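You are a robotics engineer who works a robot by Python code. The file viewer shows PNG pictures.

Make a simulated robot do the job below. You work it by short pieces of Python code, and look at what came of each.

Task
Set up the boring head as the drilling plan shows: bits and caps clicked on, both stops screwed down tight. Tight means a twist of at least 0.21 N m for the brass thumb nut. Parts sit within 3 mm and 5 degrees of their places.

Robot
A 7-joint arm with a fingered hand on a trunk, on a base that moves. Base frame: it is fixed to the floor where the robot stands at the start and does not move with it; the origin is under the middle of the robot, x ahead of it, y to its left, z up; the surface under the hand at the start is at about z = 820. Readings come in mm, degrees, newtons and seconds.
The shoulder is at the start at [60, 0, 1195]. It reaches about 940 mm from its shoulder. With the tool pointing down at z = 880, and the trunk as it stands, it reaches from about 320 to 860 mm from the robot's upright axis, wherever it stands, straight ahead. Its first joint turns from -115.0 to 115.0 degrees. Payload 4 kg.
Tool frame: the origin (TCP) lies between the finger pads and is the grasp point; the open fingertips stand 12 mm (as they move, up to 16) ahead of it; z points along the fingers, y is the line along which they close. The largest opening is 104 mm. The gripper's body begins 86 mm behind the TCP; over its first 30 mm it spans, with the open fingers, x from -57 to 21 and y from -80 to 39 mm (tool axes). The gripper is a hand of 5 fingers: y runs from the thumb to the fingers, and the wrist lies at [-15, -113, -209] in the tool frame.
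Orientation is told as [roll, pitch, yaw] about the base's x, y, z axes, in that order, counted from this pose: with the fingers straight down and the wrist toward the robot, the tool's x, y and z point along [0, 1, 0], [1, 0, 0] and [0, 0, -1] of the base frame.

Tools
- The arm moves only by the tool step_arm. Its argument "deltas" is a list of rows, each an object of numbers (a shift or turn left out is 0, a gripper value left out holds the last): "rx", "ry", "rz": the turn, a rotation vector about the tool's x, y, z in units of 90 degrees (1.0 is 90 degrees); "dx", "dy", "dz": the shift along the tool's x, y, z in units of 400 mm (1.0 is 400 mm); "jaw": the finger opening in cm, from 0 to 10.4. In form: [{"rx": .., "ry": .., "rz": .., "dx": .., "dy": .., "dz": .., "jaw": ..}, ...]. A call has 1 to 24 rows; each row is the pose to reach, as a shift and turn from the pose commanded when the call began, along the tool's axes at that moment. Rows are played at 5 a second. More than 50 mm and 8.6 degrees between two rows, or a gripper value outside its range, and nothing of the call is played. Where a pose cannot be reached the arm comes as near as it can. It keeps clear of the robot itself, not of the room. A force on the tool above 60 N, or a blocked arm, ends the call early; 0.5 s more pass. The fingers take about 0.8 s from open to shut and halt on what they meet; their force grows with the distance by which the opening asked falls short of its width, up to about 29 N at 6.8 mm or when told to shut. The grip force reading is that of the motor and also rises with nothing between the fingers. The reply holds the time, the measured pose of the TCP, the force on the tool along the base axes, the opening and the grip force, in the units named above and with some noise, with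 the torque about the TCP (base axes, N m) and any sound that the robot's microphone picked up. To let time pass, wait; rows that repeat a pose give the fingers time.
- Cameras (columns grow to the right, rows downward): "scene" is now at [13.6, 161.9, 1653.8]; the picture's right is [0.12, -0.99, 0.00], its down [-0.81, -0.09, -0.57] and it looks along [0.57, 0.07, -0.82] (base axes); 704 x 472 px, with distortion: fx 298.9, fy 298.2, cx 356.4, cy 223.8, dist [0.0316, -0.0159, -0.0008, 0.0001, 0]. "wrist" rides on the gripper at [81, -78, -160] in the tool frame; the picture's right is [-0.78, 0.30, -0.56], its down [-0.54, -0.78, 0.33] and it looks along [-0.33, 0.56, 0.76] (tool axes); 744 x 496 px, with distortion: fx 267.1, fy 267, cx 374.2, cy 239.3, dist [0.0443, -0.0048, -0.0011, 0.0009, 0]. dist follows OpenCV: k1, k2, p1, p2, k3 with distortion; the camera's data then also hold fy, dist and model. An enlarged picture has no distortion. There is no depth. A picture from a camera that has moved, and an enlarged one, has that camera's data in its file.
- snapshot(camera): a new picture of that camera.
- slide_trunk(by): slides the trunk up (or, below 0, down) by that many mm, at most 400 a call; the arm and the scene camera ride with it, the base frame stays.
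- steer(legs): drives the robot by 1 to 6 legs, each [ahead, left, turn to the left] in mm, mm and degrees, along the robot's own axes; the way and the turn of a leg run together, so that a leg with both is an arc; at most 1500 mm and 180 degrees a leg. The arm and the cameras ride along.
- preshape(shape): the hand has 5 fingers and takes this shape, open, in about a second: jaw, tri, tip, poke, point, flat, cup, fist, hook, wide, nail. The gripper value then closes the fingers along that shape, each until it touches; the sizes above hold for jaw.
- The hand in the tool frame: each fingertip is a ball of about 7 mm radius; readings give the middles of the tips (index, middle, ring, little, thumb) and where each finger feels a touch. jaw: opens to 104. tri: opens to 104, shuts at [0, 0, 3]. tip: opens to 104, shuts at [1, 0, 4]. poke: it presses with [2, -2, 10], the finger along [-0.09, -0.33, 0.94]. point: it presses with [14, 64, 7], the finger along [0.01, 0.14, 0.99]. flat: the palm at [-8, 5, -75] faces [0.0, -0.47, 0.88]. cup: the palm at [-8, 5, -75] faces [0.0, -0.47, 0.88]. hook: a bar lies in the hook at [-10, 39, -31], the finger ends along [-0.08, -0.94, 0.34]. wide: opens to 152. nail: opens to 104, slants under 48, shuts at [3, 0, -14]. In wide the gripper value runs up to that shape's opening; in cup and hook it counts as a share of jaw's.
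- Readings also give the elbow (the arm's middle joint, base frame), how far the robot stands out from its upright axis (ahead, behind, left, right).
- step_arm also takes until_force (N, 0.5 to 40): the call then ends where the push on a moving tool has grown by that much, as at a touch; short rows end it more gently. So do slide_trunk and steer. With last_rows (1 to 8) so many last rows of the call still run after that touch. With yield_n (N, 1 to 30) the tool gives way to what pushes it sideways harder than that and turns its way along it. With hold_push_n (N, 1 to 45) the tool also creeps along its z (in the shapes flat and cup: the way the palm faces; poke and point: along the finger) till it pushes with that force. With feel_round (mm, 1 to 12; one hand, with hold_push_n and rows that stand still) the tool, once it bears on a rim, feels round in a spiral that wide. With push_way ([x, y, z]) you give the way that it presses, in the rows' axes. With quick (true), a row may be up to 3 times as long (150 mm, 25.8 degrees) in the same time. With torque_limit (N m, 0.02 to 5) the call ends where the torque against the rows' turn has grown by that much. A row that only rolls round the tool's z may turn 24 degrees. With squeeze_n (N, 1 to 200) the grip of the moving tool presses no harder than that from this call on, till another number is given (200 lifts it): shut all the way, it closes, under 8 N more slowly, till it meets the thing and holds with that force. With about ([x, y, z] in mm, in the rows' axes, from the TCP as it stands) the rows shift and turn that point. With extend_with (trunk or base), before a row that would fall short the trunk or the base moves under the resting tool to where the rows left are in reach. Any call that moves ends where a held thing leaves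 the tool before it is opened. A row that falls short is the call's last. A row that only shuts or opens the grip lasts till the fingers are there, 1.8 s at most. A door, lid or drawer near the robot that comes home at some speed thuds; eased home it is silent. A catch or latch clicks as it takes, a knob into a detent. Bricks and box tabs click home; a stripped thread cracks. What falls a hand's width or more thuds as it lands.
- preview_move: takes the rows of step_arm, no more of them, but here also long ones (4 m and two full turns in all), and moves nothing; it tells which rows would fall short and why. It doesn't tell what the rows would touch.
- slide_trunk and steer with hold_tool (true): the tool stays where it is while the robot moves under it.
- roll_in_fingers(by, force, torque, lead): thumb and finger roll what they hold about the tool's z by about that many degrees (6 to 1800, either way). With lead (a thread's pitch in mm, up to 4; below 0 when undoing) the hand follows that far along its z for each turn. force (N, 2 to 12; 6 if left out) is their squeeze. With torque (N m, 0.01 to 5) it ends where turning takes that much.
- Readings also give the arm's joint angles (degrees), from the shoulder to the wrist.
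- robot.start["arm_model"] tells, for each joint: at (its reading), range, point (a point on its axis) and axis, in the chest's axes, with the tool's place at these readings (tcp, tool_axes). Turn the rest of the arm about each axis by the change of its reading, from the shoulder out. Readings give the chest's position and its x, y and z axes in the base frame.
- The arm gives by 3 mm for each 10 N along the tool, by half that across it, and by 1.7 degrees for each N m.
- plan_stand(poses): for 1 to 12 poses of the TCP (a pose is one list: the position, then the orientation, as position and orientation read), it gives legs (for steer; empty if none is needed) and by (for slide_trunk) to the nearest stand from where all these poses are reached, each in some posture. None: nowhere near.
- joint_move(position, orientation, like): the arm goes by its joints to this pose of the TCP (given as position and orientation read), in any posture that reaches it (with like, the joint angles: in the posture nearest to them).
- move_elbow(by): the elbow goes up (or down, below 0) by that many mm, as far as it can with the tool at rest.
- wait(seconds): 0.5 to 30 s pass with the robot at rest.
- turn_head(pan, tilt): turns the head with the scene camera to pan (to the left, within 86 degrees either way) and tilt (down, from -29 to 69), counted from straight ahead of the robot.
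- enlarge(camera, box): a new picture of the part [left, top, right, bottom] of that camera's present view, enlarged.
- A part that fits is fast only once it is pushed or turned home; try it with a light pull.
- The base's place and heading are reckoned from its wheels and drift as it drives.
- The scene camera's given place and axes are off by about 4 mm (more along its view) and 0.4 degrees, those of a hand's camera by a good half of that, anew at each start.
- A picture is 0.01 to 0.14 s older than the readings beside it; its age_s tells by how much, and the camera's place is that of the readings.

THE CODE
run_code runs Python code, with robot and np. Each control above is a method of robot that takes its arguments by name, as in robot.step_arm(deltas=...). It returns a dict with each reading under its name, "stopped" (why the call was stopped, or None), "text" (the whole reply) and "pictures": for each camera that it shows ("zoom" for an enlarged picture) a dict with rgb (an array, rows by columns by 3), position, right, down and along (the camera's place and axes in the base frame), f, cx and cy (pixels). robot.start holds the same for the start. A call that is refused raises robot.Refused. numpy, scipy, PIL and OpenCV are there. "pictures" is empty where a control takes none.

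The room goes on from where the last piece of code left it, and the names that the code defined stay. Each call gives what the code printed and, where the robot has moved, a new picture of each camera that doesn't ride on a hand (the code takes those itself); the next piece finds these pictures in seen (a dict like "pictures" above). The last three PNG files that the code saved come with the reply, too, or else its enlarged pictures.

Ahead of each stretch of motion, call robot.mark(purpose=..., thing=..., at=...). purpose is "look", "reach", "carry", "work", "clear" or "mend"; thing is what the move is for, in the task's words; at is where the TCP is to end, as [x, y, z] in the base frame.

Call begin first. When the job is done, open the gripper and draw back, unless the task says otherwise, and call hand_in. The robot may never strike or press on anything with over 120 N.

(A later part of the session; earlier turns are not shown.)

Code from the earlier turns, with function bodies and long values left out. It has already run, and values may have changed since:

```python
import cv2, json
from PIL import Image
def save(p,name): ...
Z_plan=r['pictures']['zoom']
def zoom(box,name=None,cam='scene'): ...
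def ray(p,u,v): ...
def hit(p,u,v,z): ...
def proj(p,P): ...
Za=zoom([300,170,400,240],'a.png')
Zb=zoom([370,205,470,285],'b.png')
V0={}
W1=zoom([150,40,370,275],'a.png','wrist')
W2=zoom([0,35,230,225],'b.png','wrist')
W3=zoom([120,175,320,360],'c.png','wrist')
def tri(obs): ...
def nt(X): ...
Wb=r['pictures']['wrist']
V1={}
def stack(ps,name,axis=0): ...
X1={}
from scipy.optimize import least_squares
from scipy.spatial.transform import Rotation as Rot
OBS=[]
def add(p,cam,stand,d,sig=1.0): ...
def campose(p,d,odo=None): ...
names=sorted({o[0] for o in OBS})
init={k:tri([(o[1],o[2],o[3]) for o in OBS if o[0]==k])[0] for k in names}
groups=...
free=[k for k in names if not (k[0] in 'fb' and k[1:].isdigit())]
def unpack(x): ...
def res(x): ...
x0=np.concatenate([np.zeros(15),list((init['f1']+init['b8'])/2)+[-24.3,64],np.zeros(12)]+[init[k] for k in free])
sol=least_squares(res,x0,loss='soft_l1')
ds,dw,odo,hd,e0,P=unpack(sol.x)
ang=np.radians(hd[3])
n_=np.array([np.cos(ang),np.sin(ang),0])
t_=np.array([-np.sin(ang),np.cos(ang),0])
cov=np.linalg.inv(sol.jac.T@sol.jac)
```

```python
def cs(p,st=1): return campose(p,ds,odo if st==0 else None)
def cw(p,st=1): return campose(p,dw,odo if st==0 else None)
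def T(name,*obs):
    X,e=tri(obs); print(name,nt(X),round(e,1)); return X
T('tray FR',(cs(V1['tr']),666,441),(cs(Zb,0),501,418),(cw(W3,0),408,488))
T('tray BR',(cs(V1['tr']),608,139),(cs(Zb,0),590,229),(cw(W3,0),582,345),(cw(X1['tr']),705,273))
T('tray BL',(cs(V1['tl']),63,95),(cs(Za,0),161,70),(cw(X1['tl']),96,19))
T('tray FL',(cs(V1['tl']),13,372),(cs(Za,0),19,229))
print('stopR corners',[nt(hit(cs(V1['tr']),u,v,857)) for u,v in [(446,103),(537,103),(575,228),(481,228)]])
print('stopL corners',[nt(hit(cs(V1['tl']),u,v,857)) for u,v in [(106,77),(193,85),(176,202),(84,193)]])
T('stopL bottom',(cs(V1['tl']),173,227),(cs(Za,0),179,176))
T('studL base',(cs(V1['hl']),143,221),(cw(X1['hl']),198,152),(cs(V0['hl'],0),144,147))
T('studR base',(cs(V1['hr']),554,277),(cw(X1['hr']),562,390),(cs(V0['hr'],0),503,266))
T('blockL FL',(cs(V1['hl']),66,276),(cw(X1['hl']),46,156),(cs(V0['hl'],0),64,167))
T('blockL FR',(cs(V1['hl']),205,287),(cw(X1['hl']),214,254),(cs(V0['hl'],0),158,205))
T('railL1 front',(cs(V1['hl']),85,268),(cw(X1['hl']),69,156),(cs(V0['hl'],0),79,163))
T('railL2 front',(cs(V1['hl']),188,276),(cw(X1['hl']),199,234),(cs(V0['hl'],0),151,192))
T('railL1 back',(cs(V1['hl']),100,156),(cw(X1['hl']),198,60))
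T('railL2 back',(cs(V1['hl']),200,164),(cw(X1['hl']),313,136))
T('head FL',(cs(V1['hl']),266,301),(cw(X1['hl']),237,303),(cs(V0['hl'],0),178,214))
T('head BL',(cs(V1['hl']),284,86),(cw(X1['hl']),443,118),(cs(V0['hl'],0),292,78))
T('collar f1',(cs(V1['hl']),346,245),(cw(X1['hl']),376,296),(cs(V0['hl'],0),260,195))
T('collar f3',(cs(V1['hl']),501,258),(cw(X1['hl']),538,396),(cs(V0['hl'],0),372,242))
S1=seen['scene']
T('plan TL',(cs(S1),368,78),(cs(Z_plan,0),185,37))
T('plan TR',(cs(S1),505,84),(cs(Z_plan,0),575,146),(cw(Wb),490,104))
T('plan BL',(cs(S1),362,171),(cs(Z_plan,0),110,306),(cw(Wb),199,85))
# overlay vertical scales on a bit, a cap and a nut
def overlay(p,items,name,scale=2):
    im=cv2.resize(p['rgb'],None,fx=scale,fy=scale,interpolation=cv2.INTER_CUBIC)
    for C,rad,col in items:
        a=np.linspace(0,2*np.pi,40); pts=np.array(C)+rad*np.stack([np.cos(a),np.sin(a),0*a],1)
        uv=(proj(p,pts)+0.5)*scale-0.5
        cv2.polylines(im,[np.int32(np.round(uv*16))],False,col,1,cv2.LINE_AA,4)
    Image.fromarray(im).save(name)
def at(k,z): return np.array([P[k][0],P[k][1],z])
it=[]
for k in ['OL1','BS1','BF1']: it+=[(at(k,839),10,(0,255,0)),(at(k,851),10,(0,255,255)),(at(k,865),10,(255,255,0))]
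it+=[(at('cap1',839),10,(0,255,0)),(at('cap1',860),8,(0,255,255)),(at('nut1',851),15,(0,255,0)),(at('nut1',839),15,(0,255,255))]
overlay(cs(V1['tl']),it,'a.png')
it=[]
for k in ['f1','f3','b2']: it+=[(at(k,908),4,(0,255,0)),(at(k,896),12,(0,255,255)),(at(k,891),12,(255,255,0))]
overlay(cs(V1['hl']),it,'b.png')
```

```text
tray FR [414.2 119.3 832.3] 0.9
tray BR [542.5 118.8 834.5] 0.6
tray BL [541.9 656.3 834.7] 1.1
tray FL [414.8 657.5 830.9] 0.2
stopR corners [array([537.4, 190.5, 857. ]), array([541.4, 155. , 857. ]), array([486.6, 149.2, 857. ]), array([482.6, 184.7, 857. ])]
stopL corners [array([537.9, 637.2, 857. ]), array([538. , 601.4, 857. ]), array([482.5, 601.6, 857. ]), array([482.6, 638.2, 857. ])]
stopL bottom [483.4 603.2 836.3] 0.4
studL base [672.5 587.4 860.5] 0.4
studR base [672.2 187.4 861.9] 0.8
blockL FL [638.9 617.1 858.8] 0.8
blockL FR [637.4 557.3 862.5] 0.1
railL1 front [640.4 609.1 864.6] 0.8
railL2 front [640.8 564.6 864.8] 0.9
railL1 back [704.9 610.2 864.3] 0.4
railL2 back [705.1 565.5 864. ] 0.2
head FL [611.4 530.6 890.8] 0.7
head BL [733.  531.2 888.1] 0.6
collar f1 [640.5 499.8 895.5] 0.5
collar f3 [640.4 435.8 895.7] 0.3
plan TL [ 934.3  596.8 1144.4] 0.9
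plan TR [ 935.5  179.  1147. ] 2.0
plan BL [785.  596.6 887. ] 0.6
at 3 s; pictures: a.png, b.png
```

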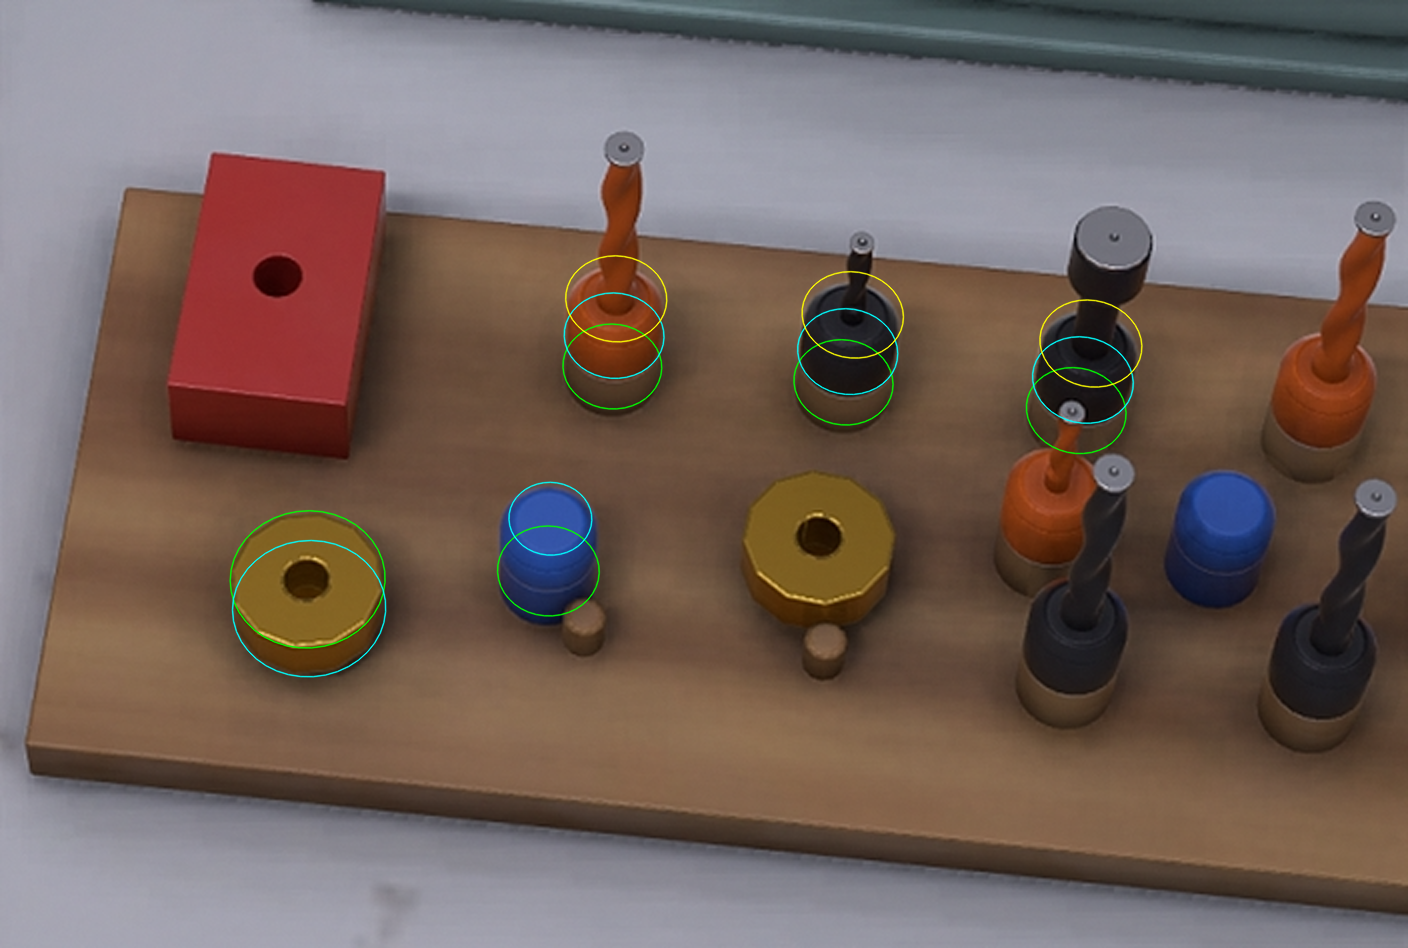

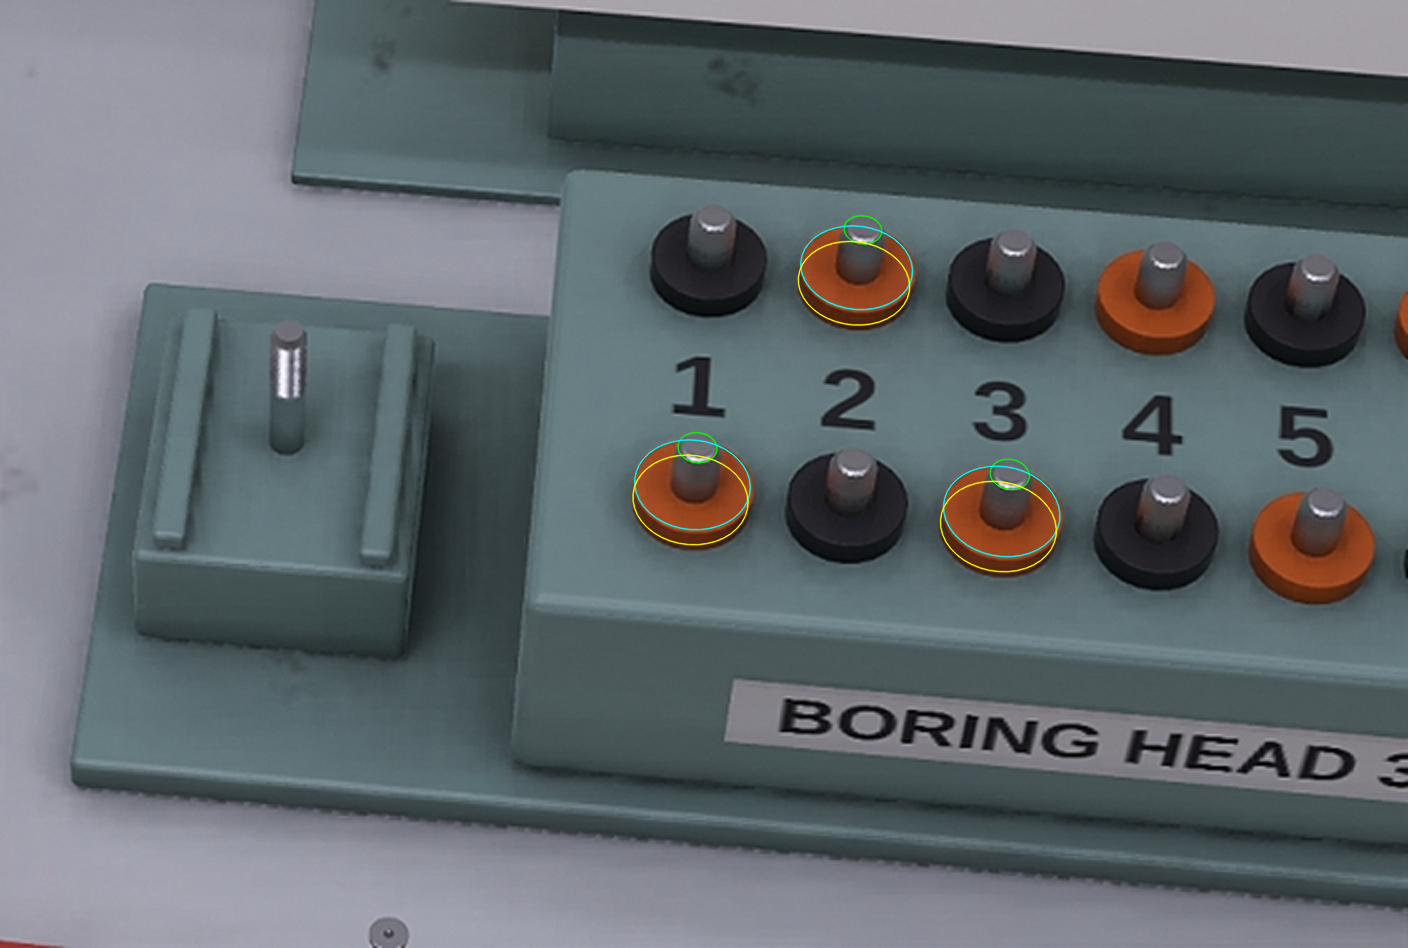

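```python
robot.mark(purpose='reach',thing='blue cap',at=[float(P['cap4'][0]),float(P['cap4'][1]),853.0])
r=robot.preshape(shape='tri'); print(r['text']); R0=r
H1=zoom([455,120,555,225],'a.png')
r=robot.snapshot(camera='wrist'); save(r['pictures']['wrist'],'w.png'); Wtri=r['pictures']['wrist']
```

```text
time: 3.6
position: [560.0, 75.6, 1166.9]
orientation: [-0.1, 0.0, -24.4]
force: [-0.9, 0.2, 0.2]
torque: [0.02, 0.0, 0.01]
finger_gap: 101.9
grip_force: 0.0
shape: tri
fingertips: [[7.4, 57.7, 3.3], [-8.6, 59.5, 3.3], [-25.7, -7.8, -50.0], [-36.8, -8.7, -56.1], [-0.1, -60.3, 2.8]]
joint angles: [-0.5, 1.1, -17.1, 117.8, 22.6, 27.2, -33.5]
elbow: [217.6, 309.1, 1544.2]
trunk travel left (down, up): [-775.0, 215.0]
robot x, y, heading: [156.9, 336.7, -24.5]
stands out: [550.0, 276.0, 276.0, 276.0]
chest position: [159.2, 337.4, 1194.2]
chest axes: [[0.9108, -0.4129, -0.0007], [0.4129, 0.9108, -0.0005], [0.0009, 0.0001, 1.0]]
head pan, tilt: [6.6, 55.0]
at 4 s; pictures: scene, a.png, w.png
```

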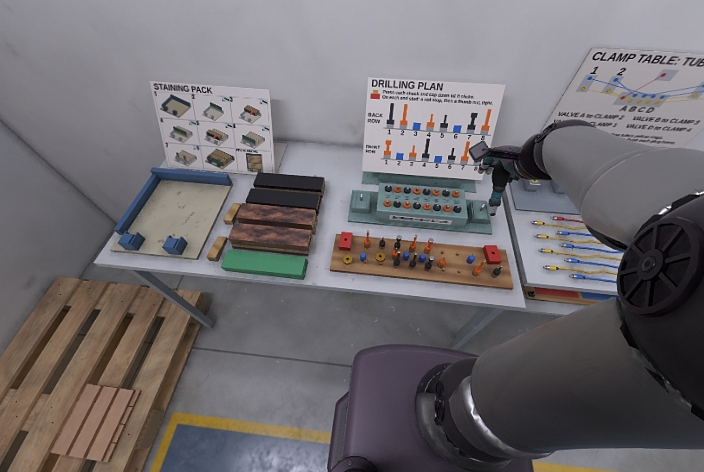

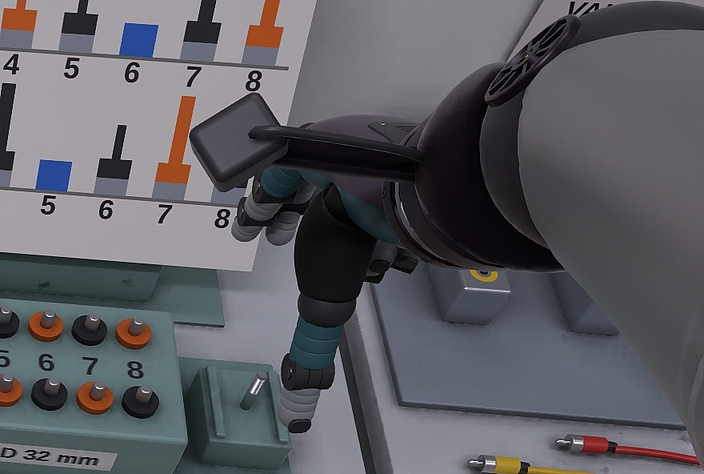

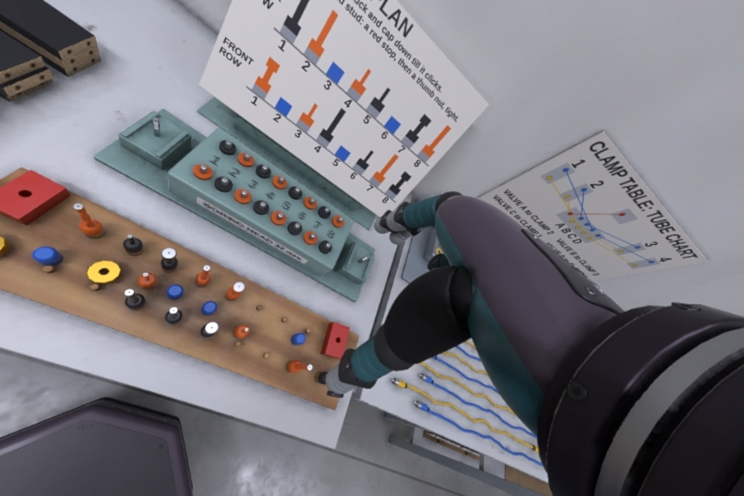

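```python
Hw=zoom([290,170,520,420],'a.png','wrist')
Hs=zoom([470,145,530,222],'b.png')
def Rtool(ori):
    B=np.array([[0,1,0],[1,0,0],[0,0,-1.]]).T
    return Rot.from_euler('xyz',ori,degrees=True).as_matrix()@B
Rt=Rtool(R0['orientation']); pt=np.array(R0['position'])
for nm,p in (('w',cw(Hw)),('s',cs(Hs))):
    print(nm,proj(p,pt+np.array(R0['fingertips'])@Rt.T))
print(Rt.T@(Wtri['position']-pt), Rt.T@Wtri['along'])
```

```text
w [[326.27 110.76]
 [356.3  128.24]
 [455.66 271.17]
 [497.52 288.09]
 [236.28 420.14]]
s [[235.7  158.46]
 [279.23 158.52]
 [419.24 192.63]
 [463.11 184.18]
 [301.96 411.57]]
[  79.86  -78.96 -160.14] [-0.33  0.55  0.76]
at 4 s; pictures: a.png, b.png
```

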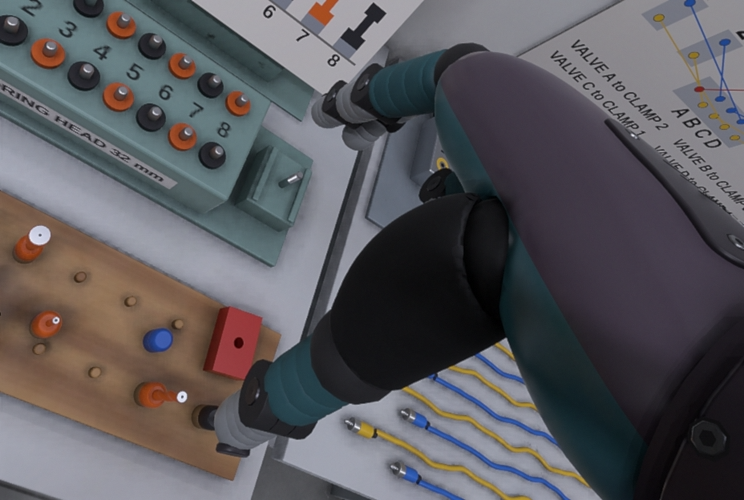

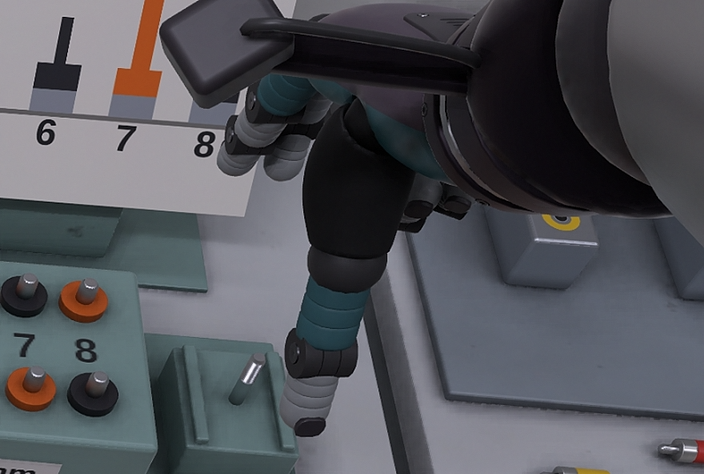

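```python
def Tt(name,*obs):
    X,e=tri(obs); print(name,np.round(Rt.T@(X-pt),1),round(e,1))
a,b=cw(Hw),cs(Hs)
Tt('th MCP',(a,355,360),(b,347,262)); Tt('th IP',(a,277,400),(b,321,353)); Tt('th CMC',(a,490,262),(b,375,130))
Tt('ix DIP',(a,346,103),(b,248,133)); Tt('ix PIP',(a,383,92),(b,272,102))
def onx(p,u,v,x):
    o,d=ray(p,u,v); o=Rt.T@(o-pt); d=Rt.T@d; return np.round(o+d*(x-o[0])/d[0],1)
print('ix DIP',onx(a,346,103,8.5),'PIP',onx(a,383,92,10),'MCP',onx(a,470,75,13))
print('ring dip',onx(a,438,186,-26))
for nm,u0,u1,q in [('thenar',303,412,[5,-38,-68]),('mcp',308,387,[3,-48,-45]),('prox',300,362,[2,-52,-30]),('IP',286,357,[1,-57,-17]),('dist',282,332,[0,-60,-3]),('ix tip',218,254,[7,58,3])]:
    X=pt+Rt@np.array(q); print(nm,(u1-u0)*((X-b['position'])@b['along'])/b['f']/2)
```

```text
th MCP [  4.9 -46.  -54.9] 0.0
th IP [  1.7 -54.6 -20.8] 0.2
th CMC [ 10.2 -31.2 -96. ] 0.4
ix DIP [ 11.9  46.5 -20.1] 0.3
ix PIP [ 12.3  38.4 -43.3] 0.9
ix DIP [  8.5  52.1 -14.1] PIP [ 10.   41.9 -40.9] MCP [ 13.   21.2 -84.5]
ring dip [-26.   27.7 -34.7]
thenar 16.844664750747764
mcp 12.486779651624456
prox 9.966656792285724
IP 11.562098156275471
dist 8.27355140434206
ix tip 6.665340528324602
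at 4 s; pictures: none, as the robot has not moved
```

```python
def hand_spheres(g=30):
    y=g/2+7; k=(y-22)
    ch=[[(13,21,-84,10),(11,36+.3*k,-40,9.5),(9,31+.6*k,-15,8.5),(7.4,y,4,7)],
        [(-8,23,-84,10),(-8,38+.3*k,-40,9.5),(-8.5,33+.6*k,-15,8.5),(-8.6,y,4,7)],
        [(-27,20,-82,10),(-26,28,-35,9.5),(-26,3,-36,8.5),(-25.7,-7.8,-50,7)],
        [(-46,14,-80,10),(-41,18,-42,9),(-38,0,-43,8),(-36.8,-8.7,-56,7)],
        [(10,-31,-96,17),(7,-36,-72,17),(6,-40-.2*k,-52,12.5),(2,-33-.6*k,-19,11),(0,-y,3,8)]]
    S=[]
    for c in ch:
        c=np.array(c,float)
        for i in range(len(c)-1):
            for s in np.linspace(0,1,8): S.append(c[i]*(1-s)+c[i+1]*s)
    return np.array(S)
HS=hand_spheres()
COL={'L':[(10,26),(4,82.6)],'S':[(10,26),(2.5,55.3)],'F':[(10,26),(8,68)],'c':[(10,24)],'n':[(15,15)],'p':[(4,10)],'pin':[(4.5,12)]}
def kind(k): return 'c' if k.startswith('cap') else 'n' if k.startswith('nut') else k[1]
def clearance(c,yaw,o,kd,h=18.5,S=None):
    S=HS if S is None else S
    a=np.radians(yaw); ey=np.array([np.cos(a),np.sin(a)]); ex=np.array([-np.sin(a),np.cos(a)])
    xy=np.array(c)+S[:,:1]*ex+S[:,1:2]*ey; z=h-S[:,2]
    d=np.linalg.norm(xy-np.array(o),axis=1); best=1e9
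    for rr,hh in COL[kd]:
        dr=d-rr; dz=z-hh
        dd=np.where((dr>0)&(dz>0),np.hypot(dr,dz),np.maximum(dr,dz))-S[:,3]; best=min(best,dd.min())
    return best
items=['BL1','BL2','OL1','OL2','OL3','OS1','OS2','BS1','BS2','BF1','BF2','OF','cap1','cap2','cap3','cap4']
NT={k:np.array([P[k]@n_,P[k]@t_]) for k in P}
plan=dict(b1='BL',b2='OL',b3='ca',b4='OS',b5='BS',b6='ca',b7='BF',b8='OL',f1='OF',f2='ca',f3='OS',f4='BL',f5='ca',f6='BS',f7='OL',f8='BF')
slots=list(plan)
pegs=[(448,552.3),(448,505.3),(448,317.7),(448,270.8),(508,317.7),(508,270.8),(508,223.9)]
static=[(p,'p') for p in pegs]+[(NT['nut1'],'n'),(NT['nut2'],'n')]
COL['st']=[(9,21)]
for k in ('stopL','stopR'):
    for dn in (-19,-6,6,19):
        for dt in (-10,0,10): static.append((NT[k]+[dn,dt],'st'))
yaws=np.arange(-60,91,10)
CP=np.array([[[clearance(NT[i],y,NT[j],kind(j)) if i!=j else 99 for j in items] for y in yaws] for i in items])
CS=np.array([[min(clearance(NT[i],y,o,kd) for o,kd in static) for y in yaws] for i in items])
skind=lambda s:'c' if plan[s]=='ca' else plan[s][1]
CQ=np.array([[[clearance(NT[i],y,NT[j],skind(j)) if i!=j else 99 for j in slots] for y in yaws] for i in slots])
CQe=np.array([[[clearance(NT[i],y,NT[j],'pin') if i!=j else 99 for j in slots] for y in yaws] for i in slots])
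def pen(c): return np.where(c<8,(8-c)**2*6,0)
from functools import lru_cache
@lru_cache(None)
def bestpick(i,mask):
    m=[j for j in range(16) if not mask>>j&1]
    c=np.minimum(CP[i][:,m].min(1),CS[i]); cost=pen(c)+np.abs(yaws)*1.0; k=cost.argmin(); return cost[k],yaws[k],c[k]
@lru_cache(None)
def bestplace(s,mask):
    f=np.array([mask>>j&1 for j in range(16)],bool)
    c=np.where(f,CQ[s],CQe[s]).min(1); cost=pen(c)+np.abs(yaws)*1.5; k=cost.argmin(); return cost[k],yaws[k],c[k]
beam={(0,0):(0,[])}
for step in range(16):
    nb={}
    for (mi,ms),(c0,seq) in beam.items():
        for i,it in enumerate(items):
            if mi>>i&1: continue
            a=bestpick(i,mi)
            if a[0]>400: continue
            for s,sl in enumerate(slots):
                if ms>>s&1 or plan[sl]!=it[:2]: continue
                b=bestplace(s,ms); c=c0+a[0]+b[0]+0.03*abs(NT[it][1]-NT[sl][1]); key=(mi|1<<i,ms|1<<s)
                if key not in nb or nb[key][0]>c: nb[key]=(c,seq+[(it,int(a[1]),round(a[2],1),sl,int(b[1]),round(b[2],1))])
    beam=dict(sorted(nb.items(),key=lambda kv:kv[1][0])[:20000])
c,seq=list(beam.values())[0]; print(c)
for s in seq: print(s)
```

```text
842.1585471220685
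('cap4', 70, np.float64(6.1), 'f5', 0, np.float64(20.7))
('BS2', 60, np.float64(7.5), 'f6', 0, np.float64(16.0))
('OL1', 20, np.float64(6.8), 'f7', 0, np.float64(16.0))
('cap1', -20, np.float64(7.0), 'f2', 0, np.float64(20.7))
('OS2', -20, np.float64(3.8), 'f3', 0, np.float64(16.0))
('BF2', -40, np.float64(9.1), 'f8', 0, np.float64(16.0))
('OF', 30, np.float64(10.9), 'f1', 0, np.float64(15.1))
('cap3', 0, np.float64(4.1), 'b6', 0, np.float64(12.5))
('BL2', -30, np.float64(7.3), 'b1', -10, np.float64(8.3))
('OL2', 20, np.float64(8.3), 'b2', 0, np.float64(14.0))
('BF1', -60, np.float64(6.1), 'b7', 0, np.float64(8.0))
('cap2', 10, np.float64(8.5), 'b3', 0, np.float64(12.5))
('BL1', -60, np.float64(6.2), 'f4', 0, np.float64(15.1))
('OS1', 0, np.float64(15.2), 'b4', 0, np.float64(8.0))
('OL3', 0, np.float64(22.9), 'b8', -10, np.float64(8.3))
('BS1', 40, np.float64(7.1), 'b5', 0, np.float64(9.4))
at 4 s; pictures: none, as the robot has not moved
```

```python
T('peg a',(cs(V1['tr']),114,154),(cs(Zb,0),233,109),(cw(X1['tr']),348,170))
T('peg b',(cs(V1['tr']),235,165),(cs(Zb,0),310,145),(cw(X1['tr']),438,214))
T('peg d',(cs(V1['tr']),248,303),(cs(Zb,0),262,225),(cw(X1['tr']),375,341))
T('peg L',(cs(V1['tl']),292,308),(cs(Za,0),221,252),(cw(X1['tl']),175,343))
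COL['p']=[(4,7)]
HS=hand_spheres(29)
CP=np.array([[[clearance(NT[i],y,NT[j],kind(j)) if i!=j else 99 for j in items] for y in yaws] for i in items])
CS=np.array([[min(clearance(NT[i],y,o,kd)+(2.5 if kd=='p' else 1 if kd=='st' else 0) for o,kd in static) for y in yaws] for i in items])
def search(wy=1.0,first=None,wp=1.5):
    @lru_cache(None)
    def bestpick(i,mask):
        m=[j for j in range(16) if not mask>>j&1]
        c=np.minimum(CP[i][:,m].min(1),CS[i]); cost=pen(c)*2+np.abs(yaws)*wy+yaws**2*0.01; k=cost.argmin(); return cost[k],yaws[k],c[k]
    @lru_cache(None)
    def bestplace(s,mask):
        f=np.array([mask>>j&1 for j in range(16)],bool)
        c=np.where(f,CQ[s],CQe[s]).min(1); cost=pen(c-3)*2+np.abs(yaws)*wp; k=cost.argmin(); return cost[k],yaws[k],c[k]
    beam={(0,0):(0,[])}
    for step in range(16):
        nb={}
        for (mi,ms),(c0,seq) in beam.items():
            for i,it in enumerate(items):
                if mi>>i&1: continue
                a=bestpick(i,mi)
                if a[0]>600: continue
                for s,sl in enumerate(slots):
                    if ms>>s&1 or plan[sl]!=it[:2]: continue
                    b=bestplace(s,ms); c=c0+a[0]+b[0]+0.03*abs(NT[it][1]-NT[sl][1]); key=(mi|1<<i,ms|1<<s)
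                    if key not in nb or nb[key][0]>c: nb[key]=(c,seq+[(it,int(a[1]),round(float(a[2]),1),sl,int(b[1]),round(float(b[2]),1))])
        beam=dict(sorted(nb.items(),key=lambda kv:kv[1][0])[:120000])
    return list(beam.values())[0]
c,seq=search(); print(c)
for s in seq: print(s)
```

```text
peg a [507.  317.9 845.2] 0.4
peg b [507.1 270.9 845. ] 0.5
peg d [447.3 271.  844.9] 0.4
peg L [447.4 551.7 844.4] 0.5
1142.5813976179609
('cap4', 70, 8.0, 'f5', 0, 20.7)
('BS1', 40, 6.1, 'f6', 0, 16.0)
('OL1', 20, 7.5, 'f7', 0, 16.0)
('cap1', -10, 8.5, 'f2', 0, 20.7)
('OS2', -20, 7.7, 'f3', 0, 16.0)
('BF2', -40, 8.9, 'f8', 0, 16.0)
('OF', 30, 10.8, 'f1', 0, 15.1)
('cap3', 0, 4.1, 'b6', 0, 12.5)
('BL2', -30, 7.2, 'b1', -20, 12.8)
('OL2', 20, 8.2, 'b2', 0, 14.0)
('BF1', -60, 7.0, 'b7', -10, 11.8)
('cap2', 10, 8.5, 'b3', 0, 12.5)
('BL1', -60, 5.9, 'f4', 0, 15.1)
('OS1', 0, 23.1, 'b4', -10, 11.8)
('BS2', -50, 6.7, 'b5', 10, 11.0)
('OL3', 0, 24.0, 'b8', -20, 13.9)
at 4 s; pictures: none, as the robot has not moved
```

```python
YAW0=float(hd[3])
def W(n,t,z): return n*n_+t*t_+np.array([0,0,z],float)
def Ry(yaw): return Rtool([0,0,YAW0+yaw])
ST={'r':R0}; LOG=[]
def cur():
    r=ST['r']; return np.array(r['position'],float),Rtool(r['orientation'])
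def brief(r,tag=''):
    p=np.array(r['position']); o=r['orientation']
    extra=[l for l in r['text'].split('\n') if not any(l.startswith(s) for s in ('time','position','orientation','force:','torque','finger_gap','grip_force','shape','fingertips','joint angles','elbow','trunk travel','robot x','stands out','chest','head pan'))]
    F=np.array(r['force']); Q=np.array(r['torque'])
    print(tag,'t=%.1f'%r['time'],'ntz',nt(p),'rpy',o[0],o[1],round(o[2]-YAW0,1),'F',nt(F),'Tq',np.round([Q@n_,Q@t_,Q[2]],2),'gap',r['finger_gap'],'grip',r['grip_force'],extra)
def rows_for(poses,jaws=None,base=None):
    p0,R0_=cur() if base is None else base; rows=[]
    for i,(p,R) in enumerate(poses):
        d=R0_.T@(p-p0)/400; rv=Rot.from_matrix(R0_.T@R).as_rotvec()/(np.pi/2)
        row=dict(dx=float(d[0]),dy=float(d[1]),dz=float(d[2]),rx=float(rv[0]),ry=float(rv[1]),rz=float(rv[2]))
        if jaws is not None and jaws[i] is not None: row['jaw']=float(jaws[i])
        rows.append(row)
    return rows
def curve(pts,rad=35):
    pts=[np.array(p,float) for p in pts]; out=[pts[0]]
    for i in range(1,len(pts)-1):
        a,b,c=pts[i-1],pts[i],pts[i+1]; la,lc=np.linalg.norm(a-b),np.linalg.norm(c-b)
        rr=rad[i-1] if isinstance(rad,(list,tuple)) else rad
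        ra=min(rr,la*(0.5 if i>1 else 0.9)); rc=min(rr,lc*(0.5 if i<len(pts)-2 else 0.9))
        A=b+(a-b)/la*ra; C=b+(c-b)/lc*rc
        out+=[(1-s)**2*A+2*s*(1-s)*b+s*s*C for s in np.linspace(0,1,15)]
    out.append(pts[-1]); out=np.array(out)
    L=np.concatenate([[0],np.cumsum(np.linalg.norm(np.diff(out,axis=0),axis=1))])
    return out,L
def path(pts,R1,rad=35,vmax=42,turn=(0,1),jaw=None,jawspan=(0,0.7),nmin=3,maxrows=24):
    """smooth path from the present pose through pts; the turn runs over the share `turn` of the way"""
    p0,Ra=cur(); C,L=curve([p0]+list(pts),rad); rv=Rot.from_matrix(Ra.T@R1).as_rotvec()
    uu=np.linspace(0,1,400); vv=np.minimum(1,np.minimum(uu/0.22,(1-uu)/0.3))+0.06; ss=np.concatenate([[0],np.cumsum(vv[1:]+vv[:-1])]); ss/=ss[-1]
    for N in range(nmin,60):
        s=np.interp(np.arange(N+1)/N,uu,ss)
        f=np.clip((s-turn[0])/(turn[1]-turn[0]),0,1)
        if np.diff(s).max()*L[-1]<=vmax and np.diff(f).max()*np.degrees(np.linalg.norm(rv))<=8.2: break
    poses=[(np.array([np.interp(x*L[-1],L,C[:,j]) for j in range(3)]),Ra@Rot.from_rotvec(rv*g).as_matrix()) for x,g in zip(s[1:],f[1:])]
    jaws=None
    if jaw is not None:
        j0,j1=jaw; jaws=[j0+(j1-j0)*float(np.clip((x-jawspan[0])/(jawspan[1]-jawspan[0]),0,1)) for x in s[1:]]
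    return poses,jaws
def play(poses,jaws=None,tag='',**kw):
    rows=rows_for(poses,jaws); r=robot.step_arm(deltas=rows,**kw); ST['r']=r; LOG.append((tag,{k:v for k,v in r.items() if k!='pictures'})); brief(r,tag); return r
def mark(purpose,thing,at): robot.mark(purpose=purpose,thing=thing,at=[float(x) for x in at])
tgt=at('cap4',925)
poses,jaws=path([at('cap4',1010),tgt],Ry(70),rad=80,turn=(0,0.8),jaw=(10.2,3.2))
print(len(poses)); print(robot.preview_move(deltas=rows_for(poses,jaws))['text'])
for it,y,_,sl,y2,_ in seq:
    ps=[(at(it,960),Ry(y)),(at(it,853),Ry(y)),(at(it,1000),Ry(y)),(at(sl,1005),Ry(y2)),(at(sl,913),Ry(y2))]
    print(it,sl,robot.preview_move(deltas=rows_for(ps))['text'][:200])
```

```text
15
every row is in reach
fingertips at the last pose, as now bent (base frame): [[575.0, 64.0, 922.0], [588.0, 52.0, 921.0], [552.0, -7.0, 975.0], [560.0, -16.0, 981.0], [498.0, -27.0, 923.0]]
cap4 f5 every row is in reach
fingertips at the last pose, as now bent (base frame): [[792.0, 60.0, 910.0], [786.0, 44.0, 909.0], [718.0, 57.0, 963.0], [712.0, 47.0, 969.0], [681.0, 101.0, 911.0]]
BS1 f6 every row is in reach
fingertips at the last pose, as now bent (base frame): [[779.0, 31.0, 910.0], [773.0, 15.0, 909.0], [705.0, 28.0, 963.0], [699.0, 17.0, 969.0], [668.0, 72.0, 911.0]]
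OL1 f7 every row is in reach
fingertips at the last pose, as now bent (base frame): [[766.0, 2.0, 910.0], [760.0, -14.0, 909.0], [692.0, -1.0, 963.0], [686.0, -12.0, 969.0], [655.0, 43.0, 911.0]]
cap1 f2 every row is in reach
fingertips at the last pose, as now bent (base frame): [[831.0, 148.0, 910.0], [825.0, 132.0, 909.0], [757.0, 145.0, 963.0], [752.0, 134.0, 969.0], [720.0, 189.0, 911.0]]
OS2 f3 every row is in reach
fingertips at the last pose, as now bent (base frame): [[818.0, 119.0, 910.0], [812.0, 103.0, 909.0], [744.0, 115.0, 963.0], [738.0, 105.0, 969.0], [707.0, 160.0, 911.0]]
BF2 f8 every row is in reach
fingertips at the last pose, as now bent (base frame): [[753.0, -27.0, 910.0], [747.0, -43.0, 909.0], [679.0, -30.0, 963.0], [673.0, -41.0, 969.0], [642.0, 14.0, 911.0]]
OF f1 every row is in reach
fingertips at the last pose, as now bent (base frame): [[844.0, 177.0, 910.0], [838.0, 161.0, 909.0], [770.0, 174.0, 963.0], [765.0, 163.0, 969.0], [733.0, 218.0, 911.0]]
cap3 b6 every row is in reach
fingertips at the last pose, as now bent (base frame): [[837.0, 5.0, 910.0], [831.0, -11.0, 909.0], [763.0, 2.0, 963.0], [758.0, -9.0, 969.0], [726.0, 46.0, 911.0]]
BL2 b1 every row is in reach
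fingertips at the last pose, as now bent (base frame): [[894.0, 133.0, 910.0], [882.0, 120.0, 909.0], [823.0, 155.0, 963.0], [814.0, 147.0, 969.0], [803.0, 209.0, 911.0]]
OL2 b2 every row is in reach
fingertips at the last pose, as now bent (base frame): [[889.0, 122.0, 910.0], [883.0, 106.0, 909.0], [816.0, 119.0, 963.0], [810.0, 108.0, 969.0], [778.0, 163.0, 911.0]]
BF1 b7 every row is in reach
fingertips at the last pose, as now bent (base frame): [[820.0, -34.0, 910.0], [812.0, -48.0, 909.0], [747.0, -24.0, 963.0], [740.0, -34.0, 969.0], [718.0, 26.0, 911.0]]
cap2 b3 every row is in reach
fingertips at the last pose, as now bent (base frame): [[876.0, 93.0, 910.0], [870.0, 77.0, 909.0], [803.0, 89.0, 963.0], [797.0, 79.0, 969.0], [765.0, 133.0, 911.0]]
BL1 f4 every row is in reach
fingertips at the last pose, as now bent (base frame): [[805.0, 90.0, 910.0], [799.0, 74.0, 909.0], [731.0, 86.0, 963.0], [725.0, 76.0, 969.0], [694.0, 130.0, 911.0]]
OS1 b4 every row is in reach
fingertips at the last pose, as now bent (base frame): [[860.0, 54.0, 910.0], [851.0, 39.0, 909.0], [786.0, 64.0, 963.0], [779.0, 54.0, 969.0], [757.0, 113.0, 911.0]]
BS2 b5 every row is in reach
fingertips at the last pose, as now bent (base frame): [[852.0, 44.0, 910.0], [849.0, 27.0, 909.0], [780.0, 28.0, 963.0], [776.0, 17.0, 969.0], [736.0, 65.0, 911.0]]
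OL3 b8 every row is in reach
fingertips at the last pose, as now bent (base frame): [[802.0, -72.0, 910.0], [791.0, -85.0, 909.0], [732.0, -50.0, 963.0], [723.0, -57.0, 969.0], [712.0, 5.0, 911.0]]
at 4 s; pictures: scene
```

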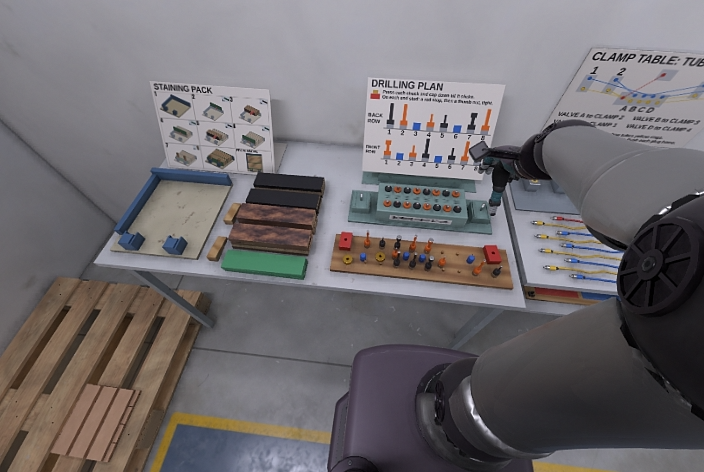

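```python
mark('reach','blue cap',at('cap4',853))
poses,jaws=path([at('cap4',1010),at('cap4',925)],Ry(70),rad=80,turn=(0,0.8),jaw=(10.2,3.2))
r=play(poses,jaws,'hover cap4'); print(r['fingertips'],r['joint angles'], nt(at('cap4',925)))
r=robot.snapshot(camera='wrist'); Wc=r['pictures']['wrist']; save(Wc,'w.png'); Rc=r; brief(r)
def zoom_at(cam,X,half=40,name=None,full=None):
    if full is None: full=robot.snapshot(camera=cam)['pictures'][cam]
    u,v=proj(full,X)[0]; H,Wd=full['rgb'].shape[:2]; hw=half*Wd/H
    box=[max(0,u-hw),max(0,v-half),min(Wd,u+hw),min(H,v+half)]
    return zoom([int(round(b)) for b in box],name,cam)
Hs2=zoom_at('scene',at('cap4',950),45,'a.png')
Hw2=zoom_at('wrist',at('cap4',890),70,'b.png',Wc)
```

```text
hover cap4 t=7.8 ntz [486.1 235.5 925.2] rpy 0.2 0.1 70.3 F [-0.5  0.8  1.1] Tq [ 0.01  0.02 -0.03] gap 32.6 grip 0.0 ["joints allow a turn about the tool's z of: [360.0, -130.0]"]
[[7.6, 22.7, 3.7], [-9.2, 23.2, 4.1], [-25.3, -6.8, -54.6], [-35.9, -8.5, -60.9], [-0.5, -23.7, 3.0]] [26.7, 49.7, -6.8, 95.6, 51.4, 57.4, -139.4] [487.5 237.  925. ]
Traceback (most recent call last):
  File "code18", line 4, in <module>
    r=robot.snapshot(camera='wrist'); Wc=r['pictures']['wrist']; save(Wc,'w.png'); Rc=r; brief(r)
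                                                                                         ~~~~~^^^
  File "code17", line 8, in brief
    p=np.array(r['position']); o=r['orientation']
               ~^^^^^^^^^^^^
KeyError: 'position'
at 8 s; pictures: scene, w.png
```

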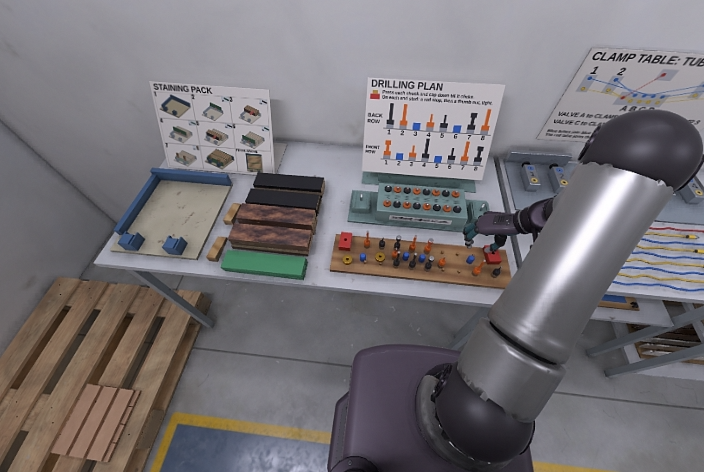

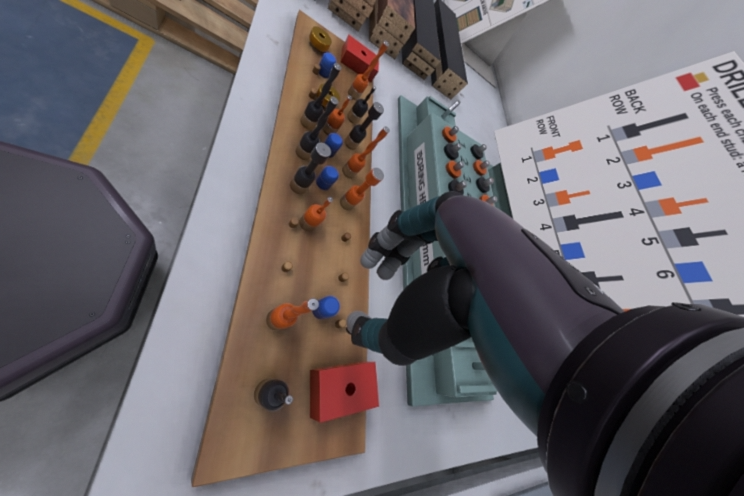

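```python
def zoom_at(cam,X,half=40,name=None,full=None):
    if full is None: full=robot.snapshot(camera=cam)['pictures'][cam]
    u,v=proj(full,X)[0]; H,Wd=full['rgb'].shape[:2]; hw=half*Wd/H
    box=[max(0,u-hw),max(0,v-half),min(Wd,u+hw),min(H,v+half)]
    return zoom([int(round(b)) for b in box],name,cam)
Hs2=zoom_at('scene',at('cap4',935),40,'a.png',seen['scene'])
Hw2=zoom([220,240,420,430],'b.png','wrist')
Hw3=zoom([260,35,500,235],'c.png','wrist')
for nm,p in (('b',Hw2),('c',Hw3)):
    print(nm,p['position'],{k:tuple(np.round(proj(cw(p),P[k])[0],1).tolist()) for k in P if 0<proj(cw(p),P[k])[0][0]<744 and 0<proj(cw(p),P[k])[0][1]<500})
pt,Rt=cur(); print(proj(cs(Hs2),pt+np.array(ST['r']['fingertips'])@Rt.T)); print(proj(cw(Hw2),pt+np.array(ST['r']['fingertips'])@Rt.T))
print(Rt.T@(Wc['position']-pt))
```

```text
b [ 428.6   16.1 1086.4] {'BS2': (290.0, 421.6), 'OL3': (352.9, 170.6), 'cap4': (402.2, 172.5), 'stopR': (453.0, 395.6)}
c [ 428.6   16.1 1086.4] {'BF1': (370.5, 176.9), 'BF2': (229.8, 282.4), 'BL1': (266.7, 77.5), 'BL2': (258.1, 160.1), 'BS1': (359.0, 129.7), 'OF': (369.0, 343.2), 'OL1': (388.2, 22.0), 'OL2': (390.3, 232.1), 'OS1': (295.8, 154.0), 'OS2': (245.3, 409.8), 'cap1': (250.1, 56.3), 'cap2': (263.8, 255.6), 'cap3': (253.1, 339.6), 'nut1': (227.8, 4.2), 'nut2': (247.1, 142.9), 'stopL': (332.0, 45.7), 'studL': (571.5, 164.7), 'f1': (566.8, 232.6), 'b1': (637.2, 278.1), 'f2': (573.4, 275.4), 'b2': (645.5, 319.1), 'f3': (580.5, 321.3), 'b3': (654.4, 362.8), 'f4': (588.1, 370.7), 'b4': (664.0, 409.5), 'f5': (596.2, 423.9), 'b5': (674.2, 459.6), 'f6': (605.1, 481.5)}
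[[293.38 245.85]
 [300.48 219.1 ]
 [414.   149.26]
 [427.54 125.69]
 [394.98 268.72]]
[[498.15  59.91]
 [542.71  87.56]
 [720.39 174.75]
 [776.   199.86]
 [468.95 226.18]]
[  80.89  -77.32 -160.78]
at 8 s; pictures: a.png, b.png, c.png
```

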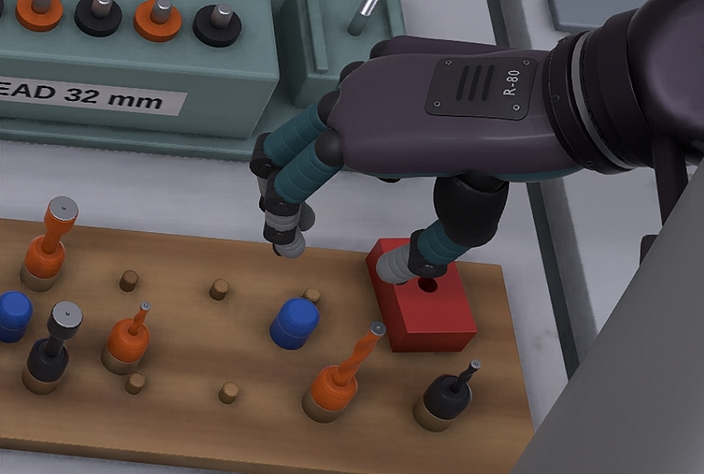

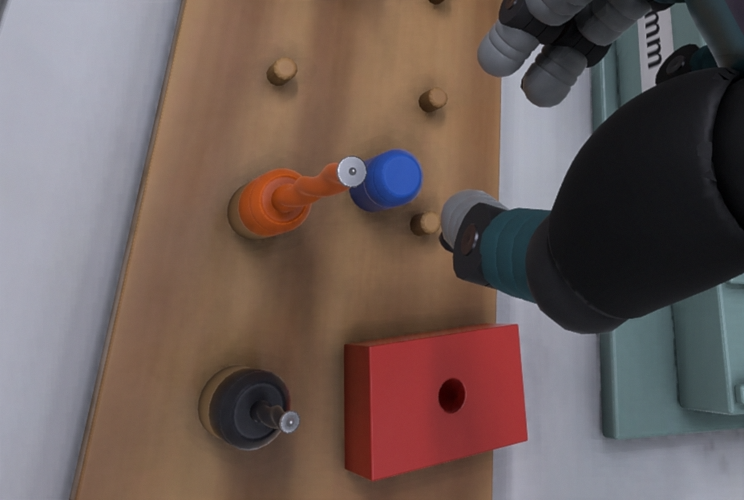

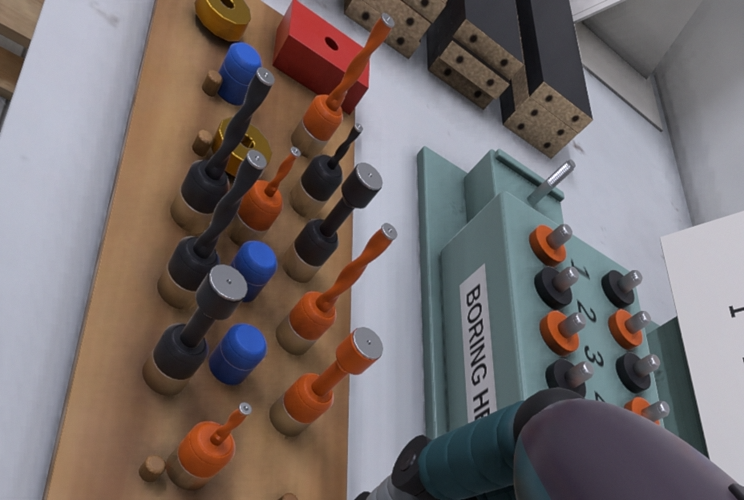

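```python
add(Hw2,'w',2,dict(BS2=(289.5,422),OL3=(352,171.5),cap4=(401,175),stopR=(452.5,395.5)),2.0)
add(Hw3,'w',2,dict(BF1=(370,176),BF2=(229,283),BL1=(266,76),BL2=(257,159),BS1=(359,129),OF=(369,343),OL1=(388,20),OL2=(390,231),OS1=(296,152),OS2=(245,409),cap2=(262,255),cap3=(252,339),stopL=(332,44),studL=(571,165),f1=(567,231),f2=(573,274),f3=(580,320),f4=(588,370),b1=(637,277),b2=(646,319),b3=(655,362),b4=(664,409)),1.5)
def bundle(xinit):
    nst=max(o[5] for o in OBS)+1
    def un(x):
        a=unpack(x[:32+3*len(free)]); e=np.concatenate([a[4],x[32+3*len(free):]]); return a[0],a[1],a[2],a[3],e,a[5]
    def res(x):
        ds,dw,odo,hd,e0,P=un(x); out=[]; cache={}
        for k,p,u,v,cam,st,sig in OBS:
            if id(p) not in cache: cache[id(p)]=campose(p,ds if cam=='s' else dw+e0[6*st:6*st+6],odo if st==0 else None)
            out+=list((proj(cache[id(p)],P[k])[0]-[u,v])/sig*1.5)
        out+=list(ds/[3,3,5,.3,.3,.3])+list(dw/[1.7,1.7,2.7,.2,.2,.2])+list(odo/[8,8,.6])+list(e0/([.4,.4,.4,.07,.07,.07]*nst))
        for g in groups:
            z=np.array([P[k][2] for k in g]); out+=list((z-z.mean())/0.2)
        return np.array(out)
    x=np.concatenate([xinit,np.zeros(32+3*len(free)+6*(nst-2)-len(xinit))])
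    s=least_squares(res,x,loss='soft_l1'); return s,un(s.x)
Pold={k:v.copy() for k,v in P.items()}
sol,(ds,dw,odo,hd,e0,P)=bundle(sol.x)
print('rms',np.sqrt(np.mean(sol.fun**2)),'ds',ds,'dw',dw,'hd',hd,e0)
print(np.sqrt(np.diag(np.linalg.inv(sol.jac.T@sol.jac)))[:20])
for k in ['cap4','OL1','BS2','f5','b1','studR']: print(k,nt(P[k]),nt(P[k]-Pold[k]))
```

```text
rms 0.6079104922764309 ds [ 1.89  0.88 -0.99  0.06  0.03  0.04] dw [-0.06 -0.39  0.09  0.18  0.01  0.26] hd [773.05  78.42 907.89 -24.14  63.97] [ 0.1   0.11 -0.39 -0.   -0.02  0.   -0.04 -0.18  0.21  0.09  0.02  0.02 -0.06  0.03  0.1  -0.04  0.    0.  ]
[1.8  1.74 1.89 0.08 0.12 0.16 1.15 0.93 1.61 0.12 0.1  0.16 0.57 0.59 0.04 0.64 0.94 2.07 0.2  0.18]
cap4 [487.6 236.4 859.6] [ 0.1 -0.6 -0.4]
OL1 [507.9 551.7 918.6] [ 0.1 -0.4 -0.1]
BS2 [449.2 168.2 891.1] [ 0.1 -0.4 -0.1]
f5 [641.4 371.7 907.9] [ 0.  -0.4 -0.1]
b1 [705.4 499.7 907.9] [ 0.1 -0.4 -0.1]
studR [671.3 188.  897.6] [ 0.4 -0.5 -0.5]
at 8 s; pictures: none, as the robot has not moved
```

```python
def line(p1,R1,step=20,nmin=2):
    p0,Ra=cur(); rv=Rot.from_matrix(Ra.T@R1).as_rotvec(); Ld=np.linalg.norm(p1-p0)
    N=max(nmin,int(np.ceil(Ld/step*1.4)))
    s=np.arange(1,N+1)/N; s=np.sin(s*np.pi/2)*0.7+0.3*s; f=np.minimum(1,s*2.5)
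    d=p1-p0
    # sideways corrections are made in the first part of the way
    return [(p0+np.array([d[0]*g,d[1]*g,d[2]*x]),Ra@Rot.from_rotvec(rv*g).as_matrix()) for x,g in zip(s,f)]
g=at('cap4',854.0)
poses=line(g,Ry(70),22); r=play(poses,[3.0]*len(poses),'down',until_force=6) ; print(nt(g), r['fingertips'])
Wg=zoom([290,220,440,340],'b.png','wrist'); Sg=zoom_at('scene',at('cap4',860),34,'a.png',seen['scene'])
```

```text
down t=11.1 ntz [486.  238.1 854.9] rpy 0.1 -0.1 69.7 F [ 0.1 -0.2  1.2] Tq [-0.    0.01 -0.01] gap 29.8 grip 0.1 ["joints allow a turn about the tool's z of: [90.0, -130.0]"]
[487.6 236.4 854. ] [[7.8, 21.9, 4.3], [-8.1, 21.6, 4.4], [-25.3, -6.8, -54.6], [-36.8, -8.2, -61.6], [-0.2, -23.2, 3.5]]
at 11 s; pictures: scene, b.png, a.png
```

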